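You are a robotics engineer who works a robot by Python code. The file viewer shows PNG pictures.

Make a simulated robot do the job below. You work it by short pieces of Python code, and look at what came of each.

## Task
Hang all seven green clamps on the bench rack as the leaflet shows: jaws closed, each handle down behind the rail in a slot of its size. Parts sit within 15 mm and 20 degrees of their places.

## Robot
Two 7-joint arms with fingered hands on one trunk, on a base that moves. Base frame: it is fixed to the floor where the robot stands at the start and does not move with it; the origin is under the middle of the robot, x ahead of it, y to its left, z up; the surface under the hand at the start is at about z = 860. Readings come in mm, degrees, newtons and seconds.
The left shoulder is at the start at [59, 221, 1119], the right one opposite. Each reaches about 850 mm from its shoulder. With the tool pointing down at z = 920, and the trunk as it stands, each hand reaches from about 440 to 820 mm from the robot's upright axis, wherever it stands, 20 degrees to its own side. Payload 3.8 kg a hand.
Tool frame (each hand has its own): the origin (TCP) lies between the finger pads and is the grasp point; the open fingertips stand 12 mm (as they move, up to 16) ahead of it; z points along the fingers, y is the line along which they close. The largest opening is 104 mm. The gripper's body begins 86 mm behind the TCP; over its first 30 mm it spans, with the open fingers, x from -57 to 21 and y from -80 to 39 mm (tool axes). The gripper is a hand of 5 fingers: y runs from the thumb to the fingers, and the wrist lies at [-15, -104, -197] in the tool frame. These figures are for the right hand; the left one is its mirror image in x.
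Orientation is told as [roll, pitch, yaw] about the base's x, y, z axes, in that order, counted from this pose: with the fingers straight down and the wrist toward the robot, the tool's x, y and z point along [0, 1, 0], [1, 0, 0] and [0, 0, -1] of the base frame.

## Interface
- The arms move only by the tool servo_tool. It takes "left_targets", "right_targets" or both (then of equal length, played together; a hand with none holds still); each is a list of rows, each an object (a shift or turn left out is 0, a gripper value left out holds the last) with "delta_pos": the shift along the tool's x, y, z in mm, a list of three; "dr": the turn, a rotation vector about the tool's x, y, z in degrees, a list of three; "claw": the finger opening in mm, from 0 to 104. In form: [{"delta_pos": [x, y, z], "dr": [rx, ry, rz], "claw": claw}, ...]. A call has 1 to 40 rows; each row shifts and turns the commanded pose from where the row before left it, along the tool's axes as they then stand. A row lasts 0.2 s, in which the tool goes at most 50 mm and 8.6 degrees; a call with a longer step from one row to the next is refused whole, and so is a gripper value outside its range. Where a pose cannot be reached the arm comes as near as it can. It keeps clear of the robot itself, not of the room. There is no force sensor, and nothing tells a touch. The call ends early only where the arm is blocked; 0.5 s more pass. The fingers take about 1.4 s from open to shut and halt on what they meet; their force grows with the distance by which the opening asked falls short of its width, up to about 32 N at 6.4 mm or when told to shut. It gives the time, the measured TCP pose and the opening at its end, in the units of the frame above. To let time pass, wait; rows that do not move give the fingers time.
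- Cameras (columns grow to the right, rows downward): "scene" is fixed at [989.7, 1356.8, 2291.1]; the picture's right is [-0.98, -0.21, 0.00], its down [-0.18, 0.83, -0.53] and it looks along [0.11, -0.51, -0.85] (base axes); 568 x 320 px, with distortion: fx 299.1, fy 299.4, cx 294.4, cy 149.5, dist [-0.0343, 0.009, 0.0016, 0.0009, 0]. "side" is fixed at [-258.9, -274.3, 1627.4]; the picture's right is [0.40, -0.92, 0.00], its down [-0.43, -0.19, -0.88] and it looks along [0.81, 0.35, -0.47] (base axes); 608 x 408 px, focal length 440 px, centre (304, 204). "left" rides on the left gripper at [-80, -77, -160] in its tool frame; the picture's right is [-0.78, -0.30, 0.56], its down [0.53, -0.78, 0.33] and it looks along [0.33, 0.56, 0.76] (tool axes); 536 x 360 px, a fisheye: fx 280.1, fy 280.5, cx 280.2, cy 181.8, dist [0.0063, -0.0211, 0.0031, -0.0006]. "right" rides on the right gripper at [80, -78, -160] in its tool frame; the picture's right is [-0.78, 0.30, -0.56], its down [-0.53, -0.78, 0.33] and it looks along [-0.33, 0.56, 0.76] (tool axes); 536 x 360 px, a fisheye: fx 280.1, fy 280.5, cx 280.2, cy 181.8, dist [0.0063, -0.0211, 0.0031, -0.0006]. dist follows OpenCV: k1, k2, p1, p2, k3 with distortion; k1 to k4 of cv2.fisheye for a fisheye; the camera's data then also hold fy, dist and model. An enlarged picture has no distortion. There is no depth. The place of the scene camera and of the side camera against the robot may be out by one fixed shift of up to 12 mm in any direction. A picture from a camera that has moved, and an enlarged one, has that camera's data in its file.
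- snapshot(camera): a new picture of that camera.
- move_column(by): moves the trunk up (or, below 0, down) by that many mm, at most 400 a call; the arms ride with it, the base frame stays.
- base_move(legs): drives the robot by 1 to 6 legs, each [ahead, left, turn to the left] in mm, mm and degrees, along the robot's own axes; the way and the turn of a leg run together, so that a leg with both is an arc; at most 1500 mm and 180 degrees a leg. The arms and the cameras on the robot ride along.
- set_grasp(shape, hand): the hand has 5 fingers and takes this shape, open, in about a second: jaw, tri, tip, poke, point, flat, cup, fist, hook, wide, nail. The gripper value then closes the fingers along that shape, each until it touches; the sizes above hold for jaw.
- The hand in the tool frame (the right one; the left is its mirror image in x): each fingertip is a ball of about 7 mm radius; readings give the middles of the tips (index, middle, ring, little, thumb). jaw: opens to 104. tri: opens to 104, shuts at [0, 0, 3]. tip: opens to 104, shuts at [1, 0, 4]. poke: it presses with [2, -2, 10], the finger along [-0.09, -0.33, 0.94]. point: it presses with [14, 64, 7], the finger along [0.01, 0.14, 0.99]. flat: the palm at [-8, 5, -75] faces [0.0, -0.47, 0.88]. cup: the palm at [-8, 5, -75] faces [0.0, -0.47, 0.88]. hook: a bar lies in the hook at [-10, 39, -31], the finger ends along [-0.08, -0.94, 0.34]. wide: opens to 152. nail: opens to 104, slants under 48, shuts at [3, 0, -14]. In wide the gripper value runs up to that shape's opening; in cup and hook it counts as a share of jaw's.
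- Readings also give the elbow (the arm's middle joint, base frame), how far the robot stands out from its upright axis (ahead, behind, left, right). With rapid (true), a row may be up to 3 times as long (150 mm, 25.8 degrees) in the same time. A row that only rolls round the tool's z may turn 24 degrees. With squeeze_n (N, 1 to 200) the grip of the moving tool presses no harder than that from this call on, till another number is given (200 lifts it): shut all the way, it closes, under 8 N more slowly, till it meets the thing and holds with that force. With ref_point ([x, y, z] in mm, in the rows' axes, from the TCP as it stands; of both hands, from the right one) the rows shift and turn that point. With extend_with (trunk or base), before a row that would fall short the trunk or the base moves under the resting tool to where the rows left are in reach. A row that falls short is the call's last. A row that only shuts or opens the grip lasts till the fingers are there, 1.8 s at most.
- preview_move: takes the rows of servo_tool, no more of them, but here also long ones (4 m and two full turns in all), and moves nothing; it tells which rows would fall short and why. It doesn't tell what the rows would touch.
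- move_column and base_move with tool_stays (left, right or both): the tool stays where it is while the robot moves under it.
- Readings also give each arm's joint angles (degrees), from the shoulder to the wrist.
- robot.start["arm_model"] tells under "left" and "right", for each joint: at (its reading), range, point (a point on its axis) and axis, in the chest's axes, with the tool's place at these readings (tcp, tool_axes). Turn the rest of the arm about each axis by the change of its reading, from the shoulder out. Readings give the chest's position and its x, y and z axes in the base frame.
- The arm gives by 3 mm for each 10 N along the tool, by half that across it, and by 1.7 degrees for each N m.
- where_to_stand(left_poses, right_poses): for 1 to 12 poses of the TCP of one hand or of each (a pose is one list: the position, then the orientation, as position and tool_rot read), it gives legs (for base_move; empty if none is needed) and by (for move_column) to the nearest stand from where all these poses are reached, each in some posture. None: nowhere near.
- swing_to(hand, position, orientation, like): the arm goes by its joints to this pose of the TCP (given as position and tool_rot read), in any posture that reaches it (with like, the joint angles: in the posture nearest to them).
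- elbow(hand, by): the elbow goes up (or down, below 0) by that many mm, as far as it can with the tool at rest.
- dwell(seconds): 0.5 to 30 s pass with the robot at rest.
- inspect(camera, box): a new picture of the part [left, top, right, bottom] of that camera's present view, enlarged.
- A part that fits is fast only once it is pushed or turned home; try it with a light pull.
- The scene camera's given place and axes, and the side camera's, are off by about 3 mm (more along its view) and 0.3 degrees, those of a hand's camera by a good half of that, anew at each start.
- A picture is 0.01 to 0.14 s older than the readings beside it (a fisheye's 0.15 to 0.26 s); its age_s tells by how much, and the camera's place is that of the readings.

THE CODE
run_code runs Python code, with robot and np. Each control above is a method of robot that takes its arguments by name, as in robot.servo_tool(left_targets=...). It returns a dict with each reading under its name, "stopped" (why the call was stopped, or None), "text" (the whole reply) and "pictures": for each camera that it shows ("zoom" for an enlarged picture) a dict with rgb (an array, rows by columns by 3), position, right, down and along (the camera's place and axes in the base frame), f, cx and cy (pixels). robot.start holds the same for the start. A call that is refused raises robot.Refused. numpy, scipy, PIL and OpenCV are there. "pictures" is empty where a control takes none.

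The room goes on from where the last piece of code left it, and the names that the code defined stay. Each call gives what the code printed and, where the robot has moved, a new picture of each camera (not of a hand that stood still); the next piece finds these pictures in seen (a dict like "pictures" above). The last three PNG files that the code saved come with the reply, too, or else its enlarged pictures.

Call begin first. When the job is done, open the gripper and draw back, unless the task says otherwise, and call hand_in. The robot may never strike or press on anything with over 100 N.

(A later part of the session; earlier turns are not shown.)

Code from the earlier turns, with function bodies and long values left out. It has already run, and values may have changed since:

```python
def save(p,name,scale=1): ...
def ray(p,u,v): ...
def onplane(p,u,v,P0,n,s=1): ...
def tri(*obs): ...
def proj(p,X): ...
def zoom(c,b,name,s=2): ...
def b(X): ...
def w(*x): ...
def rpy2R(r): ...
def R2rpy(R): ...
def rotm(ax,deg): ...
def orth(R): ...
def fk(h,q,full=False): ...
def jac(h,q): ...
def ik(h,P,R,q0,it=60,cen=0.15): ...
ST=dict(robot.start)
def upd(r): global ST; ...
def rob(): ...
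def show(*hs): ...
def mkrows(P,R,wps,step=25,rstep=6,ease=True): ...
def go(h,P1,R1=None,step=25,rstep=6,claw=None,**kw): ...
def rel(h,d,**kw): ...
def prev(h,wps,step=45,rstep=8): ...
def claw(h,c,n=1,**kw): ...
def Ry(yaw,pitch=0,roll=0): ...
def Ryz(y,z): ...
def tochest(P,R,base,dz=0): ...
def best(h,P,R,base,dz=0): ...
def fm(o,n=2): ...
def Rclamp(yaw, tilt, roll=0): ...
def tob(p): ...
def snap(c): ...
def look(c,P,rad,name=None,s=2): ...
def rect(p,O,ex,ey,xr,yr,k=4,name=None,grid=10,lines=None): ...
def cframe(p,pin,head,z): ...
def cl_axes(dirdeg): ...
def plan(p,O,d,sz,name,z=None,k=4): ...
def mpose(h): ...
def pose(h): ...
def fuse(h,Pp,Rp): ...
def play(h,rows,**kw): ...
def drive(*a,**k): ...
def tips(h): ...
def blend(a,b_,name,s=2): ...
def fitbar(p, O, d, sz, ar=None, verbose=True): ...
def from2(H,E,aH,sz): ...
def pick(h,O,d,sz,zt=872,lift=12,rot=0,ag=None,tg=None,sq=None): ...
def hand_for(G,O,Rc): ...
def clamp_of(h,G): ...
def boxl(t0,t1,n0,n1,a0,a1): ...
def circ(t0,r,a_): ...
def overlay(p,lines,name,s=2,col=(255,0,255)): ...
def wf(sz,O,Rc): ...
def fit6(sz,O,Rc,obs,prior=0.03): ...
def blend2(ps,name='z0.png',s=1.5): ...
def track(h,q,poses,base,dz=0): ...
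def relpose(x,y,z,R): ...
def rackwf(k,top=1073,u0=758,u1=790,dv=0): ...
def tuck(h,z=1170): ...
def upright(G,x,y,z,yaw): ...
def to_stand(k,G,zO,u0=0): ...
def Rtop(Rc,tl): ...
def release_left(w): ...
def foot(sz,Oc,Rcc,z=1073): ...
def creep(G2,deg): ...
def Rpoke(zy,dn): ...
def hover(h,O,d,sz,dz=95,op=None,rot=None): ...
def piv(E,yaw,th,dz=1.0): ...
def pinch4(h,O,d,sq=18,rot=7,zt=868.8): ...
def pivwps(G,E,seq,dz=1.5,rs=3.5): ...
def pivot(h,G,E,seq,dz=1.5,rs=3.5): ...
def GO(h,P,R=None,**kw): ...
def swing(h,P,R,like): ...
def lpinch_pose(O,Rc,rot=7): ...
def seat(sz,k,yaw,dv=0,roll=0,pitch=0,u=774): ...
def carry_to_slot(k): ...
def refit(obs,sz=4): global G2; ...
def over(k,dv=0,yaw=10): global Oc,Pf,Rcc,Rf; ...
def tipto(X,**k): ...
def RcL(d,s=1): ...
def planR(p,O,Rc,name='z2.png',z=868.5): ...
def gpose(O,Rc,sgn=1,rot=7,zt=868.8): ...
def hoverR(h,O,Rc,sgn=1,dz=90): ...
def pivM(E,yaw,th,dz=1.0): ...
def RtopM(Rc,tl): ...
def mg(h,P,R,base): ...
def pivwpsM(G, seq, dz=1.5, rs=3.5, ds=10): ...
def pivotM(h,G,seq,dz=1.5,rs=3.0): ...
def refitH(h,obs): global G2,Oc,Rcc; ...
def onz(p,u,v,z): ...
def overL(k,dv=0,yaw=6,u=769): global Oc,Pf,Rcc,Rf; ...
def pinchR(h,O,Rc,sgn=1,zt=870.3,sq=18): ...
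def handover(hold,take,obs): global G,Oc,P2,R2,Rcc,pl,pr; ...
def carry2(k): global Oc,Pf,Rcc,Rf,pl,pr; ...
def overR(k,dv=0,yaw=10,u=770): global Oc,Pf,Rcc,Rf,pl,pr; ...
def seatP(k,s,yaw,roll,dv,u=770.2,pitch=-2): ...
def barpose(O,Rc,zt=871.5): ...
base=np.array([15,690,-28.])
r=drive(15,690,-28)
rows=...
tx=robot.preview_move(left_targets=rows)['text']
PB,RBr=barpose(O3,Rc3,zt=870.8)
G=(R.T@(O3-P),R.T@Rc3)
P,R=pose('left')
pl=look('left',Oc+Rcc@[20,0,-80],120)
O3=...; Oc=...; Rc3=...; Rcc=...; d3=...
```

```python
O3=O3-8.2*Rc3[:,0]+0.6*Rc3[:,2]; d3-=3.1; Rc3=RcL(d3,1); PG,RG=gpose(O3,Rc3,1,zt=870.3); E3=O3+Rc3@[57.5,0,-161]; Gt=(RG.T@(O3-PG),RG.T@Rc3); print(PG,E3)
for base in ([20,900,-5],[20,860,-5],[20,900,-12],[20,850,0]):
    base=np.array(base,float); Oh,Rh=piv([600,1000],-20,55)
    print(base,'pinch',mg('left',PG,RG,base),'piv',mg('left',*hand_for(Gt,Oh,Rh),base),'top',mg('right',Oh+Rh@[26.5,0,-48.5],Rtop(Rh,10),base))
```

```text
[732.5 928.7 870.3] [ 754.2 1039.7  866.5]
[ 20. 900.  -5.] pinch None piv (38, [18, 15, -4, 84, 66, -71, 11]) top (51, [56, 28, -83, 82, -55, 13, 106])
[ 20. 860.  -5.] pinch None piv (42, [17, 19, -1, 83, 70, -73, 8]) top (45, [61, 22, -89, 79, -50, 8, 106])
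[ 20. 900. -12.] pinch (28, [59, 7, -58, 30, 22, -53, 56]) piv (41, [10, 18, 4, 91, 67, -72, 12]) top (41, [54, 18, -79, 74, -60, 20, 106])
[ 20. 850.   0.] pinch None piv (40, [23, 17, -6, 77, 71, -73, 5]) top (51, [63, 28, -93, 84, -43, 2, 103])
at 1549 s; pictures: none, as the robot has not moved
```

```python
for base in ([20,900,-18],[20,870,-18],[20,920,-22],[20,880,-15]):
    base=np.array(base,float)
    print(base,'pinch',[(round(m),np.round(q).astype(int).tolist()) for m,q in best('left',PG,RG,base)][:2])
    for E,yw in (([600,980],-25),([570,980],-30)):
        Oh,Rh=piv(E,yw,55)
        print('    piv',mg('left',*hand_for(Gt,Oh,Rh),base),'top',[(round(m),np.round(q).astype(int).tolist()) for m,q in best('right',Oh+Rh@[26.5,0,-48.5],Rtop(Rh,10),base)][:3],'upright',mg('right',piv(E,yw,90,13)[0]+[25,0,-48],Rtop(Rclamp(yw,0),10),base))
```

```text
[ 20. 900. -18.] pinch [(42, [53, 19, -55, 47, 20, -60, 60]), (39, [74, 23, -107, 47, -125, 49, -103])]
    piv (42, [6, 21, 8, 93, 71, -73, 11]) top [(37, [57, 14, -84, 74, -59, 15, 108]), (35, [73, 12, -108, 74, 26, 10, 43]), (32, [41, 9, -61, 74, 91, -29, -62])] upright (2, [68, -21, -74, 40, 69, -53, -31])
    piv (41, [2, 24, 8, 97, 76, -74, 9]) top [(42, [60, 19, -93, 87, 42, -5, 14]), (41, [67, 18, -102, 87, -36, -4, 99]), (38, [38, 15, -65, 87, 68, -22, -36])] upright (8, [63, -15, -73, 56, 56, -56, -15])
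[ 20. 870. -18.] pinch [(47, [51, 24, -53, 52, 21, -60, 59]), (38, [74, 28, -106, 52, -126, 49, -103])]
    piv (41, [4, 24, 11, 93, 74, -74, 9]) top [(33, [59, 10, -89, 72, -56, 11, 109]), (31, [72, 8, -108, 72, 33, 8, 37]), (29, [43, 6, -65, 72, 89, -25, -58])] upright None
    piv (40, [0, 27, 10, 96, 80, -75, 7]) top [(36, [68, 13, -103, 85, -29, -7, 94]), (34, [38, 11, -67, 85, 61, -22, -30]), (20, [19, -3, -41, 85, -126, 40, 128])] upright (2, [66, -21, -77, 49, 60, -53, -14])
[ 20. 920. -22.] pinch [(46, [51, 23, -53, 52, 19, -63, 63]), (37, [74, 27, -107, 52, -127, 51, -98])]
    piv (43, [2, 20, 12, 97, 69, -72, 13]) top [(33, [53, 10, -78, 70, -62, 22, 105]), (32, [73, 9, -108, 70, 17, 15, 52]), (29, [41, 6, -60, 70, 94, -33, -68])] upright (0, [72, -23, -81, 37, 81, -50, -36])
    piv (42, [-2, 23, 11, 101, 74, -73, 11]) top [(39, [65, 16, -99, 84, -47, 1, 107]), (39, [67, 16, -101, 84, 39, 1, 23]), (36, [40, 13, -66, 84, 77, -24, -45])] upright (6, [64, -17, -75, 54, 60, -55, -19])
[ 20. 880. -15.] pinch [(40, [74, 20, -106, 44, -124, 48, -106]), (40, [54, 17, -56, 44, 21, -58, 58])]
    piv (42, [9, 22, 6, 90, 73, -73, 9]) top [(38, [60, 15, -90, 76, -53, 9, 108]), (37, [72, 14, -106, 76, 33, 7, 34]), (34, [42, 11, -63, 76, 87, -25, -56])] upright (3, [68, -20, -73, 41, 67, -53, -28])
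    piv (40, [5, 26, 5, 94, 78, -75, 7]) top [(42, [67, 19, -102, 88, -28, -8, 92]), (38, [36, 15, -63, 88, 59, -22, -29]), (21, [16, -2, -37, 88, -127, 42, 127])] upright (8, [63, -15, -72, 56, 54, -57, -12])
at 1549 s; pictures: none, as the robot has not moved
```

```python
GO('left',[600,900,1100],Ry(0,-5),step=25); GO('left',*relpose(480,200,1120,Ry(15,-10)),step=25)
r=drive(18,895,-16,turn_first=True); print(r.get('stopped')); show()
claw('left',104,n=3,squeeze_n=200)
GO('left',PG+[-40,0,170],RG,step=25); GO('left',PG+[0,0,90],RG,step=18,claw=92); upd(robot.dwell(seconds=1)); show(); print(tips('left'))
p=look('left',O3-75*Rc3[:,2]+25*Rc3[:,0],110); planR(p,O3,Rc3)
def pivwpsN(G,seq,dz=1.5,rs=3.5,ds=10):
    wps=[]; seq=[np.array(s,float) for s in seq]
    for s0,s1 in zip(seq[:-1],seq[1:]):
        n=int(np.ceil(max(np.hypot(*(s1-s0)[2:])/rs,np.hypot(*(s1-s0)[:2])/ds)))
        for s in np.linspace(0,1,n+1)[1:]:
            x=s0+(s1-s0)*s; wps.append(hand_for(G,*piv(x[:2],x[2],x[3],dz)))
    return wps
seq=[(E3[0],E3[1],d3+90,0),(E3[0]-20,E3[1],0,22),(640,1010,-18,28),(585,985,-26,35),(585,985,-26,55)]
rows=mkrows(*pose('left'),[(PG,RG)]+pivwpsN(Gt,seq,rs=6,ds=25),40,8,ease=False); print(len(rows),robot.preview_move(left_targets=rows)['text'][:300])
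```

```text
None
t 1558.2 robot [ 18.4 894.4 -16.3] chest [  -4.7  899.7 1281.1] travel [-352.0, 105.0] out [526.0, 351.0, 502.0, 573.0]
left [ 534.5  951.3 1119.4] rpy [  0.4 -10.1  -1.3] gap 32.8 q [  47.   48.  -39.  127.   28. -100.   61.] elbow [ 310. 1255. 1149.]
right [ 308.2  464.  1249.8] rpy [  0.  -10.2  43.5] gap 99.6 q [ 34.  87.  -6. 104. 125. -79. -39.] elbow [ -75.  388. 1279.]
t 1570.0 robot [ 18.4 894.3 -16.3] chest [  -5.   900.3 1282.5] travel [-352.0, 105.0] out [737.0, 351.0, 382.0, 573.0]
left [732.2 928.7 959.8] rpy [-0.1  0.  11.4] gap 95.8 q [ 60.  21. -48.  57.  20. -71.  54.] elbow [ 358. 1111. 1149.]
right [ 308.1  464.2 1250. ] rpy [  0.  -10.2  43.5] gap 99.6 q [ 34.  87.  -6. 104. 125. -79. -39.] elbow [ -73.  392. 1284.]
gap 95.8 idx [0.4, 52.4, 3.7] mid [8.8, -4.0, -46.6] th [0.0, -54.2, 3.2]
18 every row is in reach
left fingertips at the last pose, as now bent (base frame): [[995.0, 460.0, 950.0], [1002.0, 531.0, 977.0], [1013.0, 544.0, 970.0], [1021.0, 552.0, 965.0], [934.0, 548.0, 961.0]]
at 1570 s; pictures: scene, right, left, side, z2.png
```

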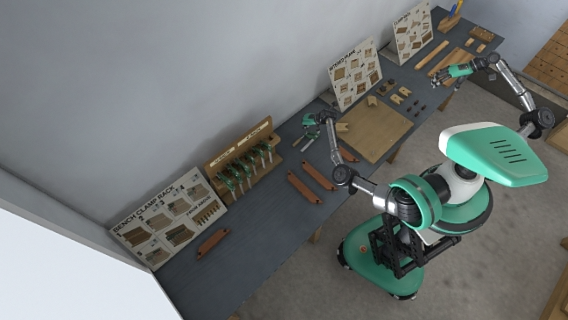

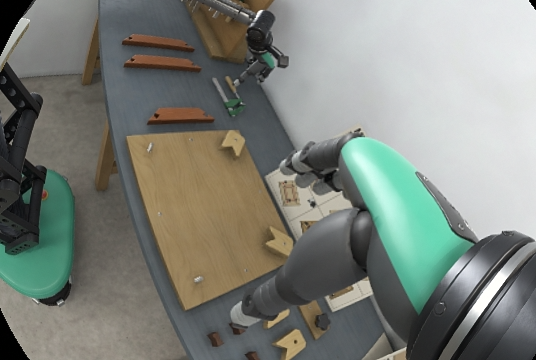

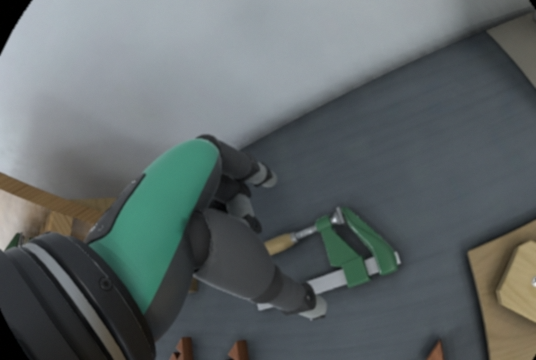

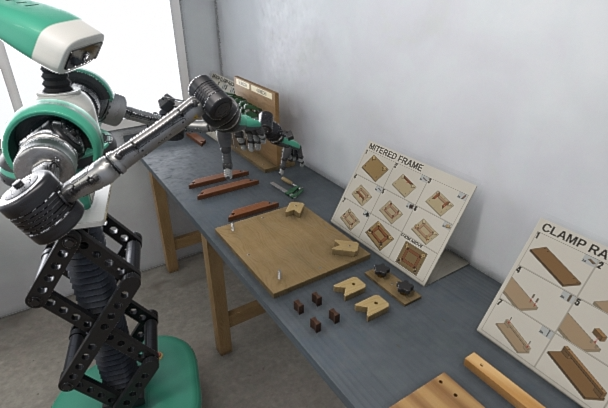

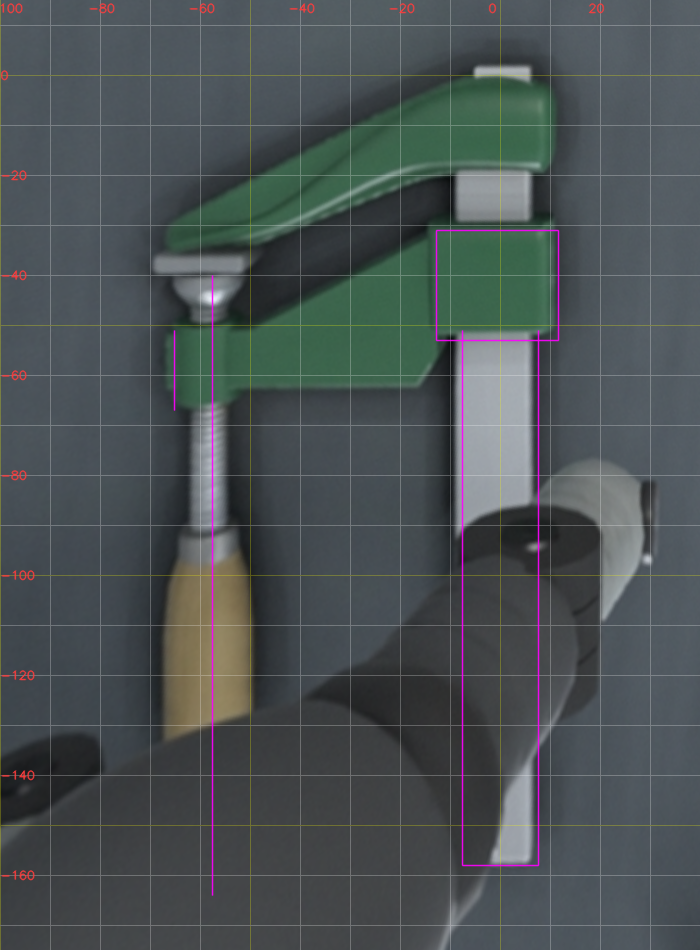

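```python
O3=O3+1.1*Rc3[:,0]+0.2*Rc3[:,2]; E3=O3+Rc3@[57.5,0,-161]
G=pinchR('left',O3,Rc3,zt=870.3)
def pivotN(h,G,seq,dz=1.5,rs=3.0):
    rows=mkrows(*pose(h),pivwpsN(G,seq,dz,rs,ds=7),50,8,ease=False); tx=robot.preview_move(**{h+'_targets':rows[:40]})['text']
    if 'every row is in reach' not in tx: print(tx[:400]); raise RuntimeError('reach')
    return play(h,rows)
pivotN('left',G,[(E3[0],E3[1],d3+90,0),(E3[0],E3[1],d3+90,5),(E3[0]-20,E3[1],0,22)],rs=2); upd(robot.dwell(seconds=1)); print(tips('left'))
Oc,Rcc=clamp_of('left',G)
pl=look('left',Oc+Rcc@[25,0,-55],80); overlay(pl,wf(4,Oc,Rcc),'z0.png')
pr=look('right',Oc+Rcc@[25,0,-70],110); overlay(pr,wf(4,Oc,Rcc),'z1.png')
```

```text
gap 95.8 idx [0.4, 52.4, 3.7] mid [8.8, -4.0, -46.6] th [0.0, -54.2, 3.2]
[-0.3  0.9  5.2] gap 95.8 idx [0.4, 52.4, 3.7] mid [8.8, -4.0, -46.6] th [0.0, -54.2, 3.2]
[0.3 0.4 2.2] gap 95.8 idx [0.3, 44.1, 6.2] mid [8.9, -3.8, -49.1] th [0.5, -45.8, 4.8]
[0.8 0.5 1.8] gap 94.5 idx [0.5, 41.3, 6.9] mid [8.5, -2.2, -58.8] th [-0.2, -47.5, 5.0]
gap 94.5 idx [0.5, 41.3, 6.9] mid [8.5, -2.2, -58.8] th [-0.2, -47.5, 5.0]
at 1581 s; pictures: scene, left, side, z0.png, z1.png
```

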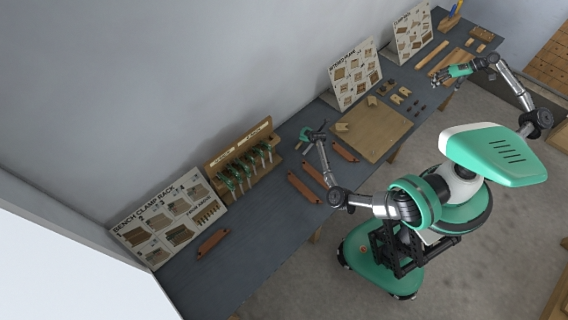

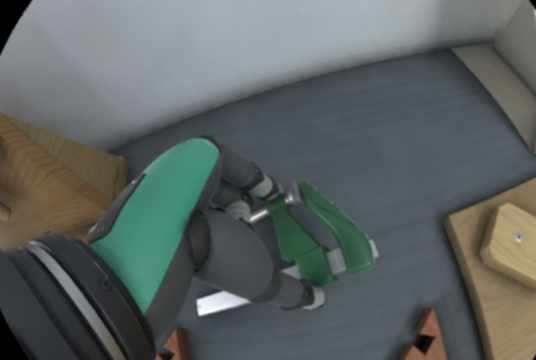

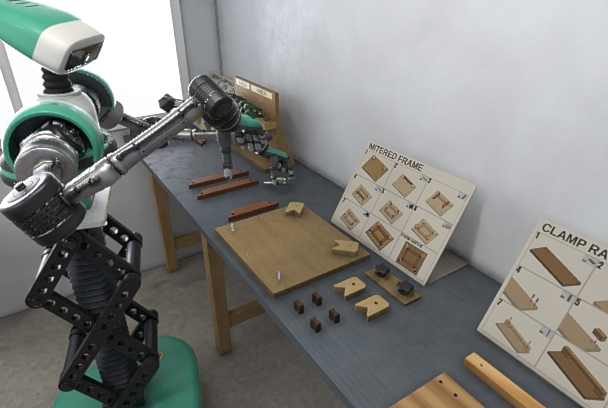

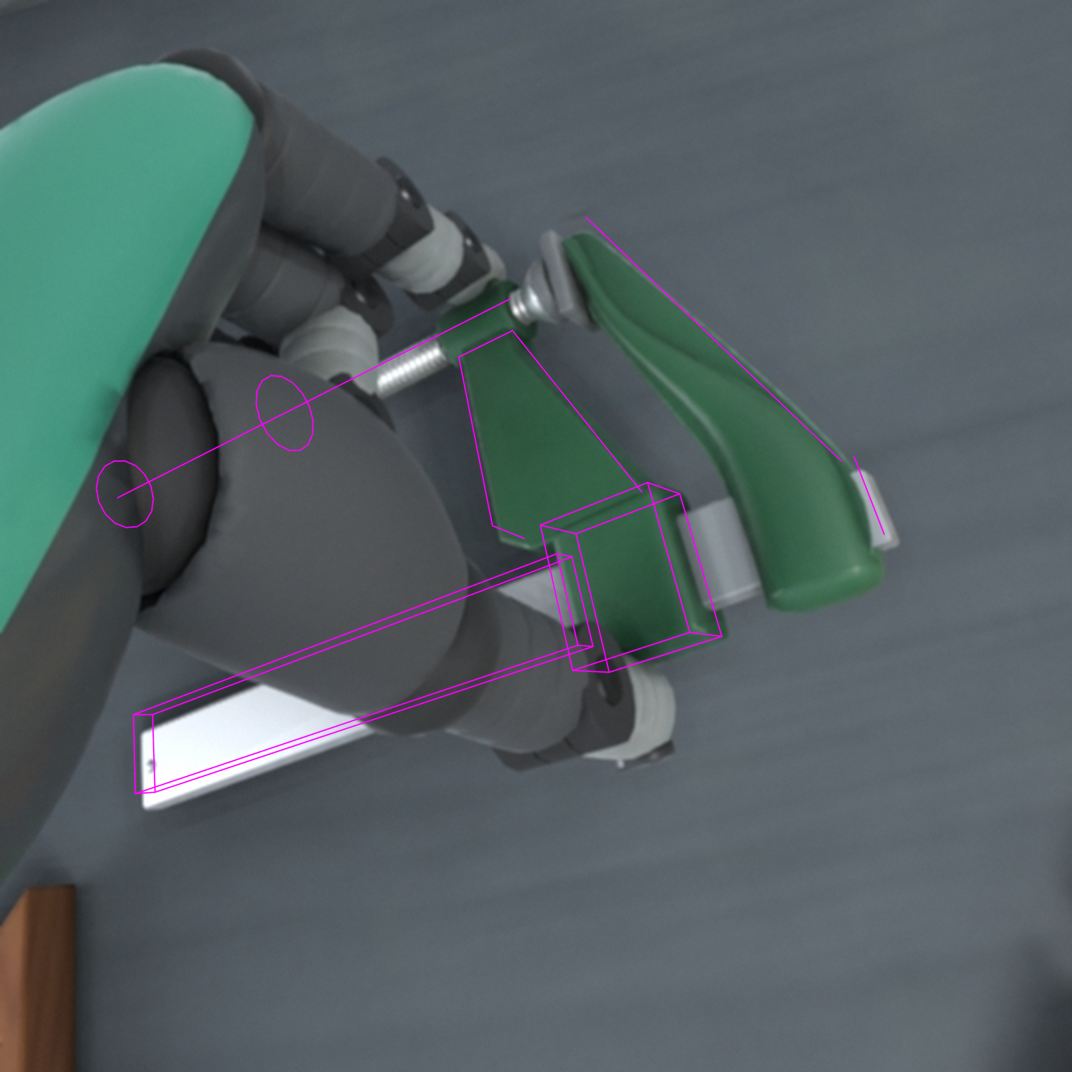

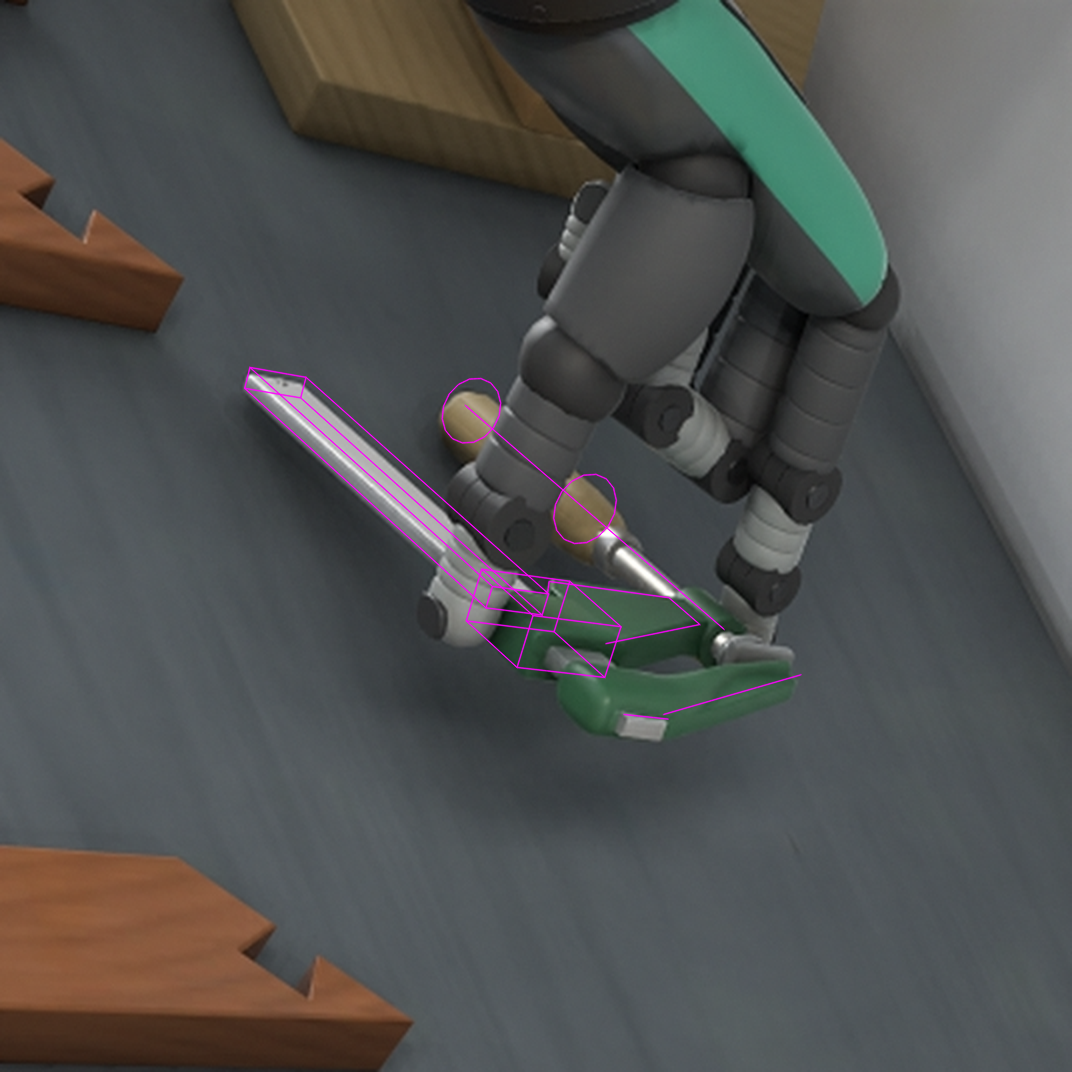

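```python
claw('left',0,n=4,squeeze_n=18); upd(robot.dwell(seconds=1)); print(tips('left'))
pl=look('left',Oc+Rcc@[25,0,-55],80); overlay(pl,wf(4,Oc,Rcc),'z0.png')
```

```text
gap 93.2 idx [0.5, 41.3, 6.9] mid [8.5, -2.2, -58.8] th [1.6, -46.5, 4.5]
at 1583 s; pictures: scene, side, z0.png
```

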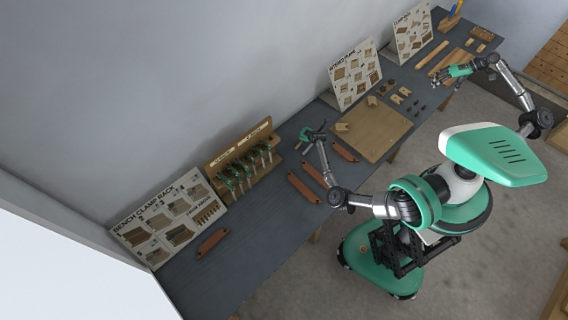

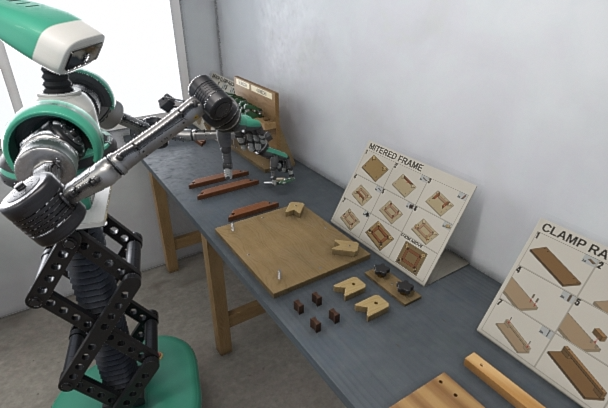

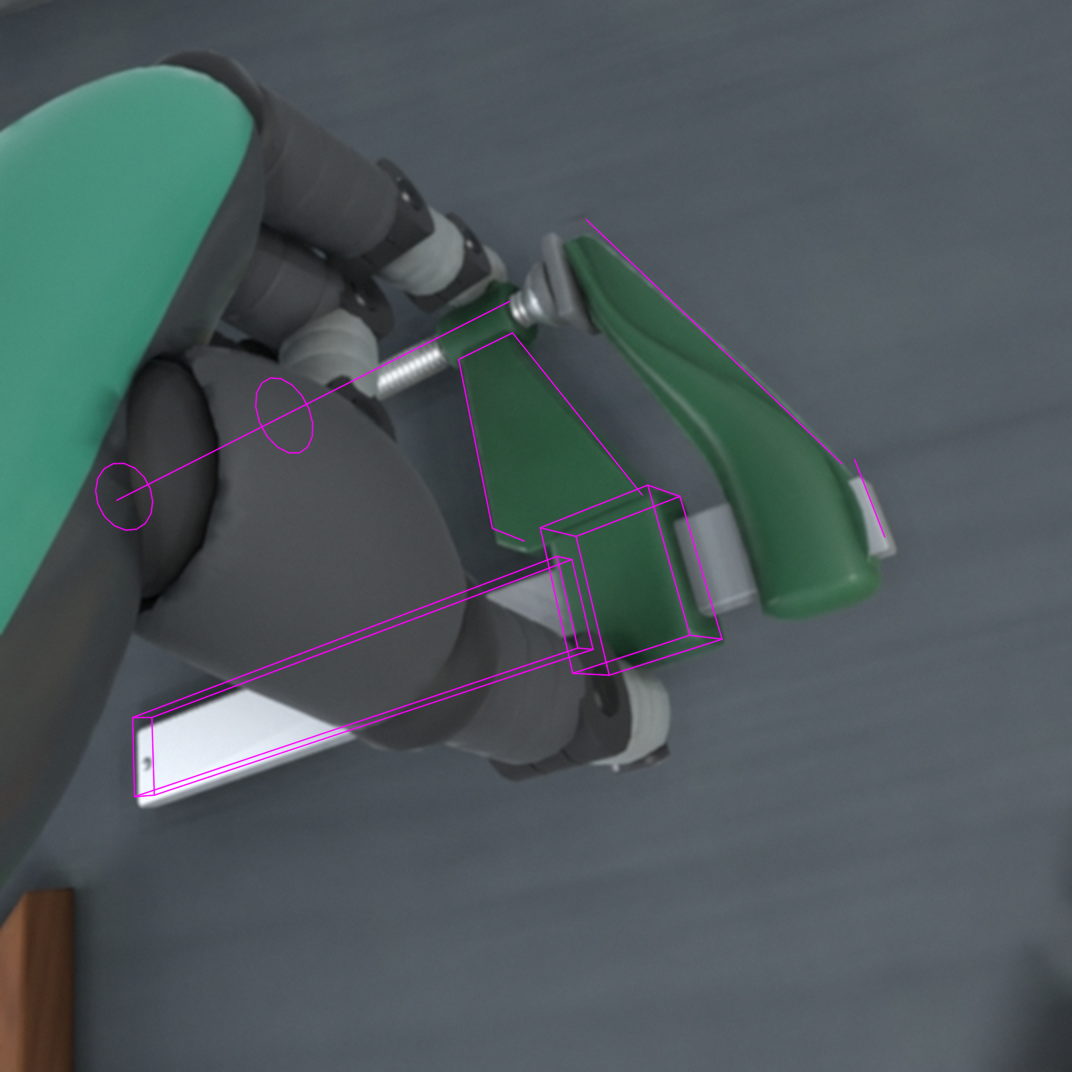

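```python
pivotN('left',G,[(E3[0]-20,E3[1],0,22),(715,1005,-5,28),(640,995,-18,32),(585,985,-26,36)],dz=1.5); print(tips('left'))
pivotN('left',G,[(585,985,-26,36),(585,985,-26,55)],dz=1.0); upd(robot.dwell(seconds=0.5)); print(tips('left'))
Oc,Rcc=clamp_of('left',G); print(Oc)
claw('right',28,n=3,squeeze_n=200)
R2=Rtop(Rcc,10); P2=Oc+Rcc@[26.5,0,-48.5]; z=R2[:,2]; print(P2,R2rpy(R2),'wrist',P2+R2@[-15,-104,-197],'cam',P2+R2@[80,-77,-160])
rows=mkrows(*pose('right'),[(P2-80*z+[-20,-40,80],R2),(P2-80*z,R2),(P2,R2)],25,6); tx=robot.preview_move(right_targets=rows)['text']; print(tx[:300])
if 'every row' in tx:
    GO('right',P2-80*z+[-20,-40,80],R2,step=25); GO('right',P2-80*z,R2,step=15); upd(robot.dwell(seconds=0.5)); show(); print(tips('right'))
    Oc,Rcc=clamp_of('left',G)
    pl=look('left',Oc+Rcc@[25,0,-70],95); overlay(pl,wf(4,Oc,Rcc),'z0.png')
    pr=look('right',Oc+Rcc@[25,0,-70],100); overlay(pr,wf(4,Oc,Rcc),'z1.png')
```

```text
gap 93.2 idx [0.5, 41.3, 6.9] mid [8.5, -2.2, -58.8] th [-0.4, -46.3, 4.7]
gap 94.3 idx [0.5, 41.3, 6.9] mid [8.5, -2.2, -58.8] th [-0.4, -46.3, 4.7]
[495.8 932.8 996.2]
[532.  946.  956.6] [-10.2 -35.   64. ] wrist [ 427.3  776.9 1058. ] cam [ 372.1  862.3 1029.9]
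every row is in reach
right fingertips at the last pose, as now bent (base frame): [[977.0, 517.0, 965.0], [984.0, 501.0, 967.0], [989.0, 487.0, 973.0], [990.0, 472.0, 987.0], [948.0, 493.0, 942.0]]
t 1600.8 robot [ 18.4 894.3 -16.3] chest [  -5.5  899.3 1280.1] travel [-352.0, 105.0] out [537.0, 351.0, 519.0, 371.0]
left [535.5 951.2 956.3] rpy [-54.9   5.6 -21.9] gap 94.3 q [ 14.  52. -21.  94. 101. -47.  11.] elbow [ 221. 1298. 1102.]
right [ 499.2  911.6 1021. ] rpy [-10.2 -34.9  64. ] gap 27.7 q [ 40.  20. -55.  97.  70. -34. -36.] elbow [ 134.  551. 1067.]
gap 27.7 idx [6.4, 19.9, 5.0] mid [-10.8, 20.9, 4.3] th [0.1, -21.9, 3.0]
at 1601 s; pictures: scene, right, left, side, z0.png, z1.png
```

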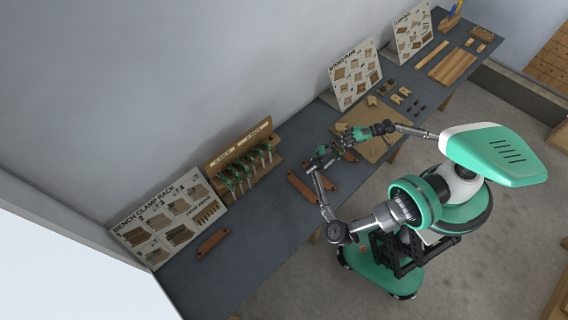

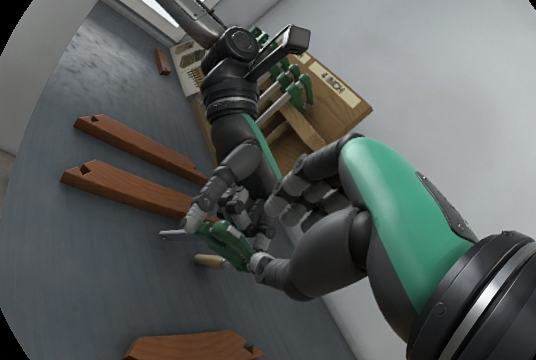

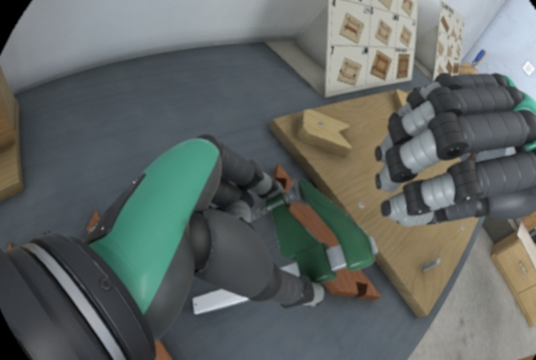

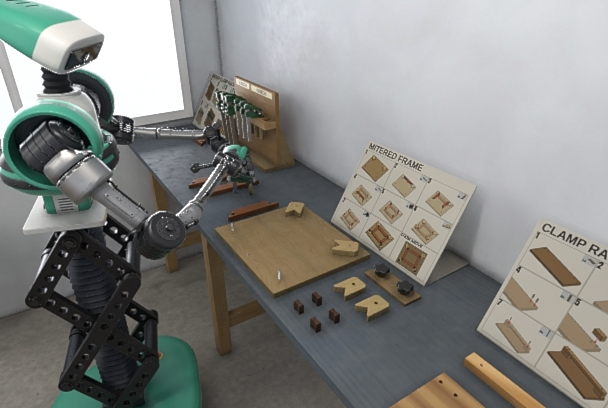

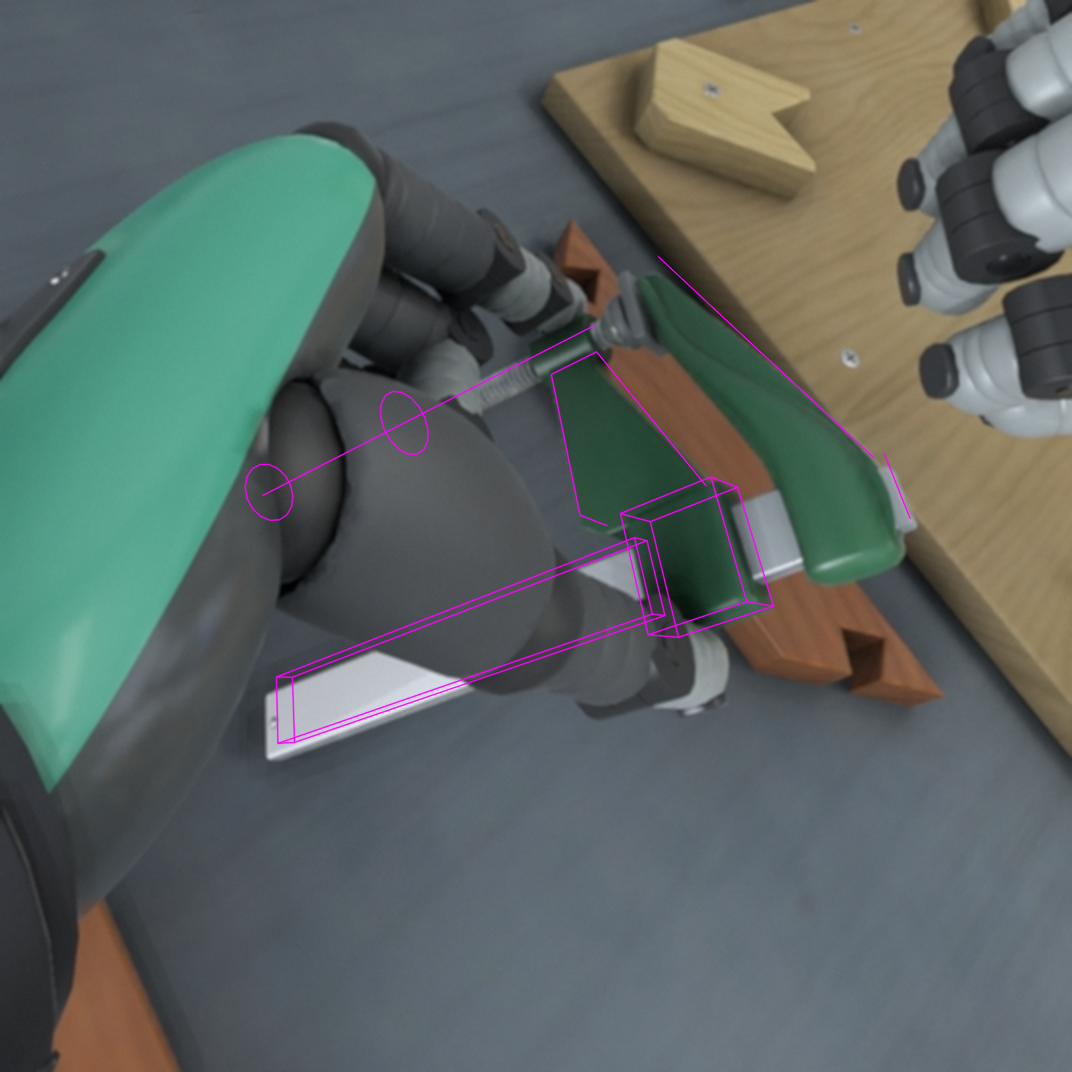

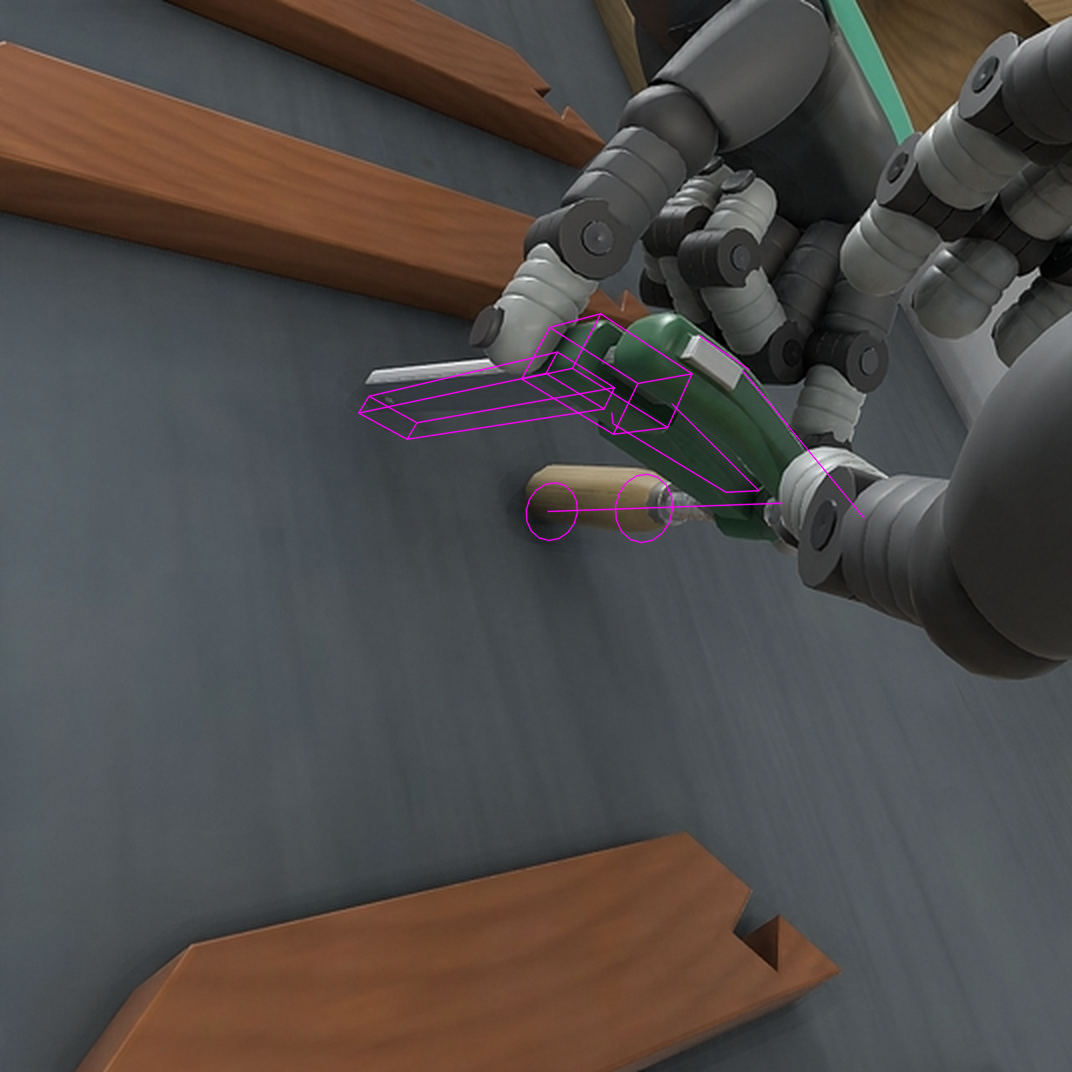

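```python
handover('left','right',[(pl,'top',901,498),(pl,'pin+',274,722),(pl,'pad',635,308),(pr,'top',716,360),(pr,'pin-',389,401),(pr,'hc',550,495),(pr,'fer',663,502)])
```

```text
O [494.3 931.5 995.7] rpy [ 37.5   1.8 -27. ] res [1.1 0.6 1.5 0.1 0.8 0.2 0.9]
[ 2.5  1.1 -1.9] [-0.8 -1.8  0.7]
holder tips in clamp [array([ 70.9,   0.4, -57.1]), array([-15.2,  -0.6, -48.2])]
gap 27.7 idx [6.4, 19.9, 5.0] mid [-10.8, 20.9, 4.3] th [0.1, -21.9, 3.0] gap 94.2 idx [0.8, 43.2, 6.1] mid [8.5, -2.2, -58.8] th [-0.1, -44.5, 4.9]
at 1607 s; pictures: scene, right, side, z0.png, z1.png
```

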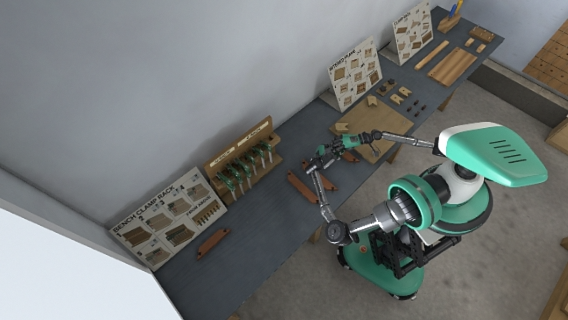

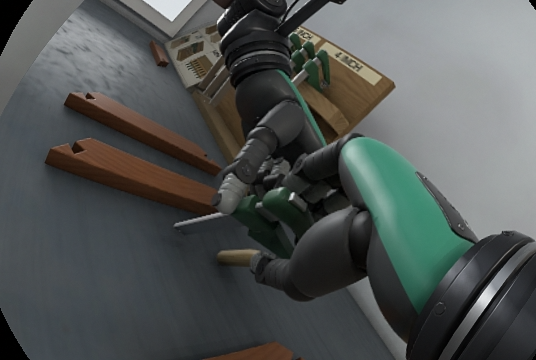

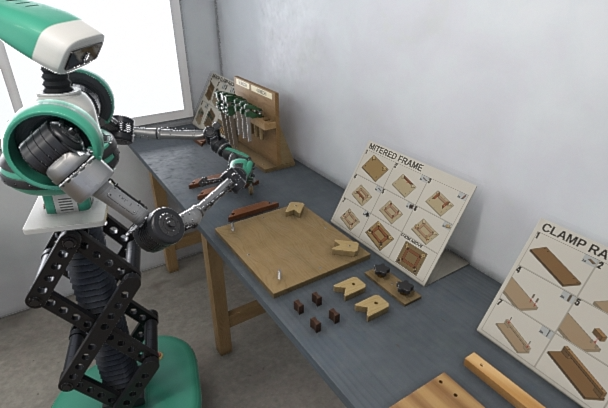

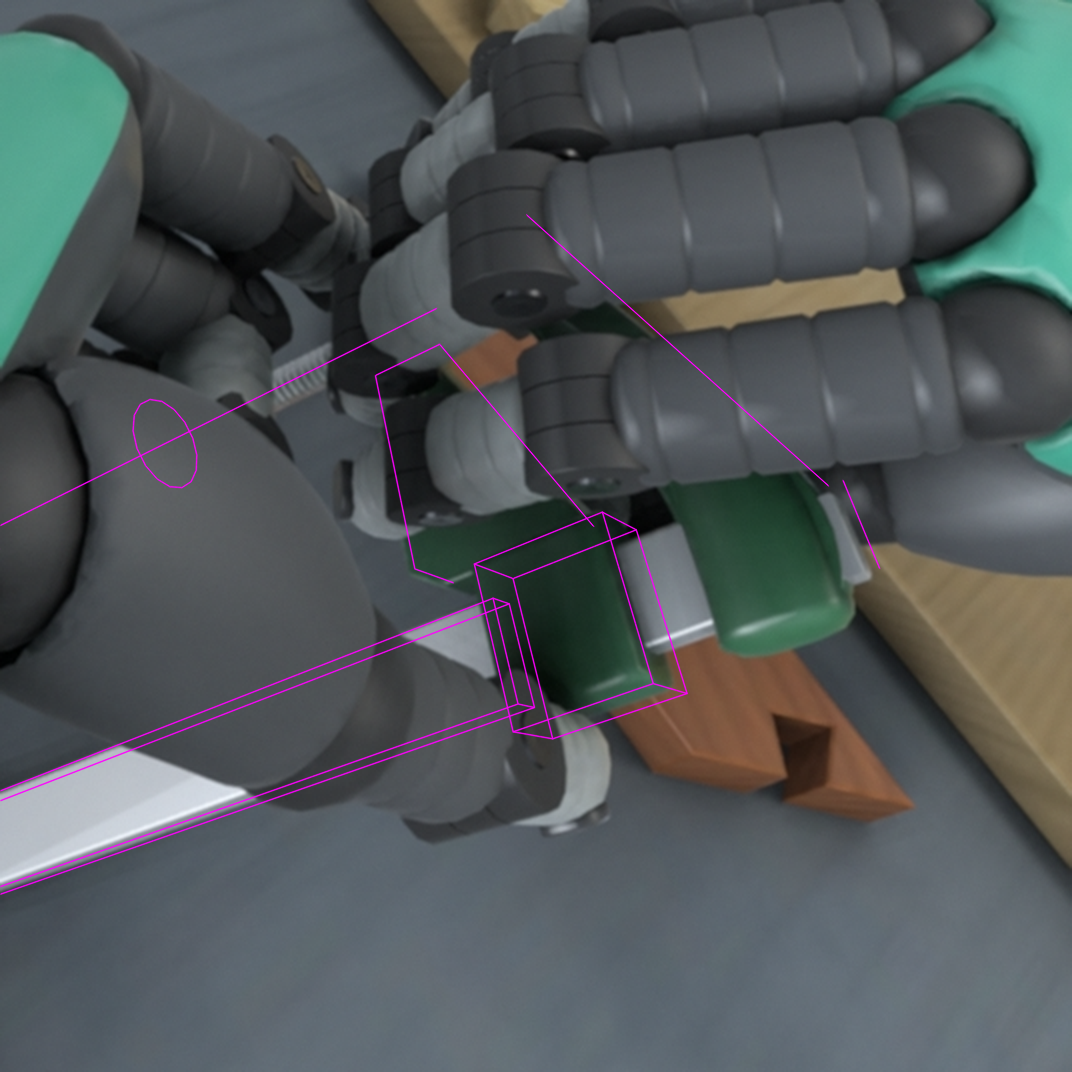

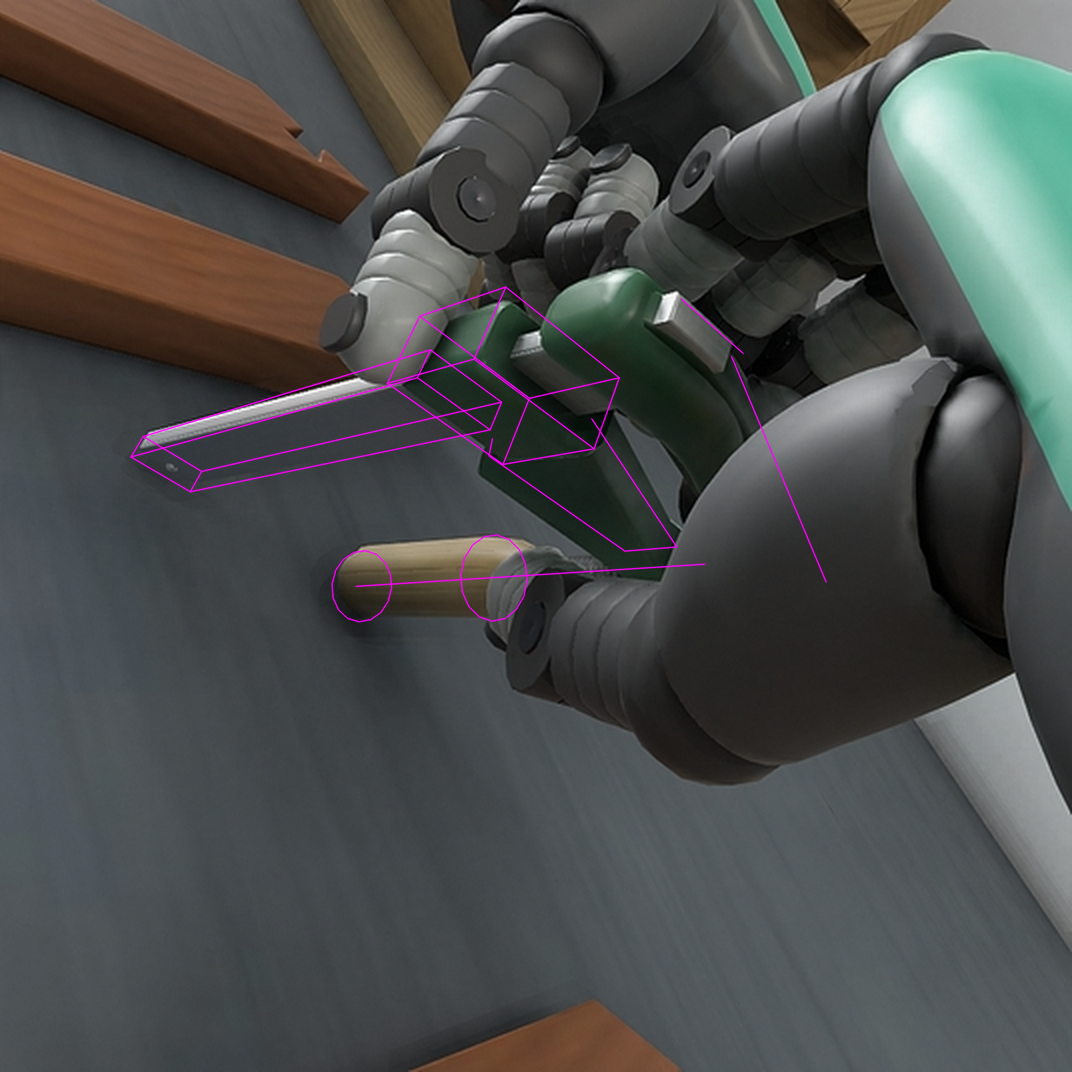

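```python
import inspect as _i
print(Oc, Rcc, P2, R2)
print(pose('right'), pose('left'))
```

```text
[494.3 931.5 995.7] [[ 0.9  0.4 -0.3]
 [-0.5  0.7 -0.6]
 [-0.   0.6  0.8]] [530.2 946.3 956.4] [[-0.8  0.4  0.4]
 [ 0.5  0.7  0.5]
 [-0.1  0.6 -0.8]]
(array([530.2, 946.3, 957. ]), array([[-0.8,  0.4,  0.4],
       [ 0.5,  0.7,  0.5],
       [-0.1,  0.6, -0.8]])) (array([535.5, 951.2, 956.3]), array([[ 0.1,  0.9, -0.4],
       [ 0.6, -0.4, -0.7],
       [-0.8, -0.1, -0.6]]))
at 1607 s; pictures: none, as the robot has not moved
```

```python
Oc=Oc-1.5*Rcc[:,2]; P2=Oc+Rcc@[26.5,0,-48.5]
GO('right',P2,R2,step=3)
claw('right',0,n=5,squeeze_n=18); upd(robot.dwell(seconds=0.5)); print(tips('right'),'|',tips('left'))
pl=look('left',Oc+Rcc@[25,0,-45],70); overlay(pl,wf(4,Oc,Rcc),'z0.png')
pr=look('right',Oc+Rcc@[25,0,-55],75); overlay(pr,wf(4,Oc,Rcc),'z1.png')
```

```text
gap 3.6 idx [5.2, 7.8, 3.5] mid [-11.5, 7.5, 3.3] th [-0.2, -11.6, 2.8] | gap 94.1 idx [0.8, 43.2, 6.1] mid [8.5, -2.2, -58.8] th [0.8, -44.2, 4.4]
at 1610 s; pictures: scene, right, side, z0.png, z1.png
```

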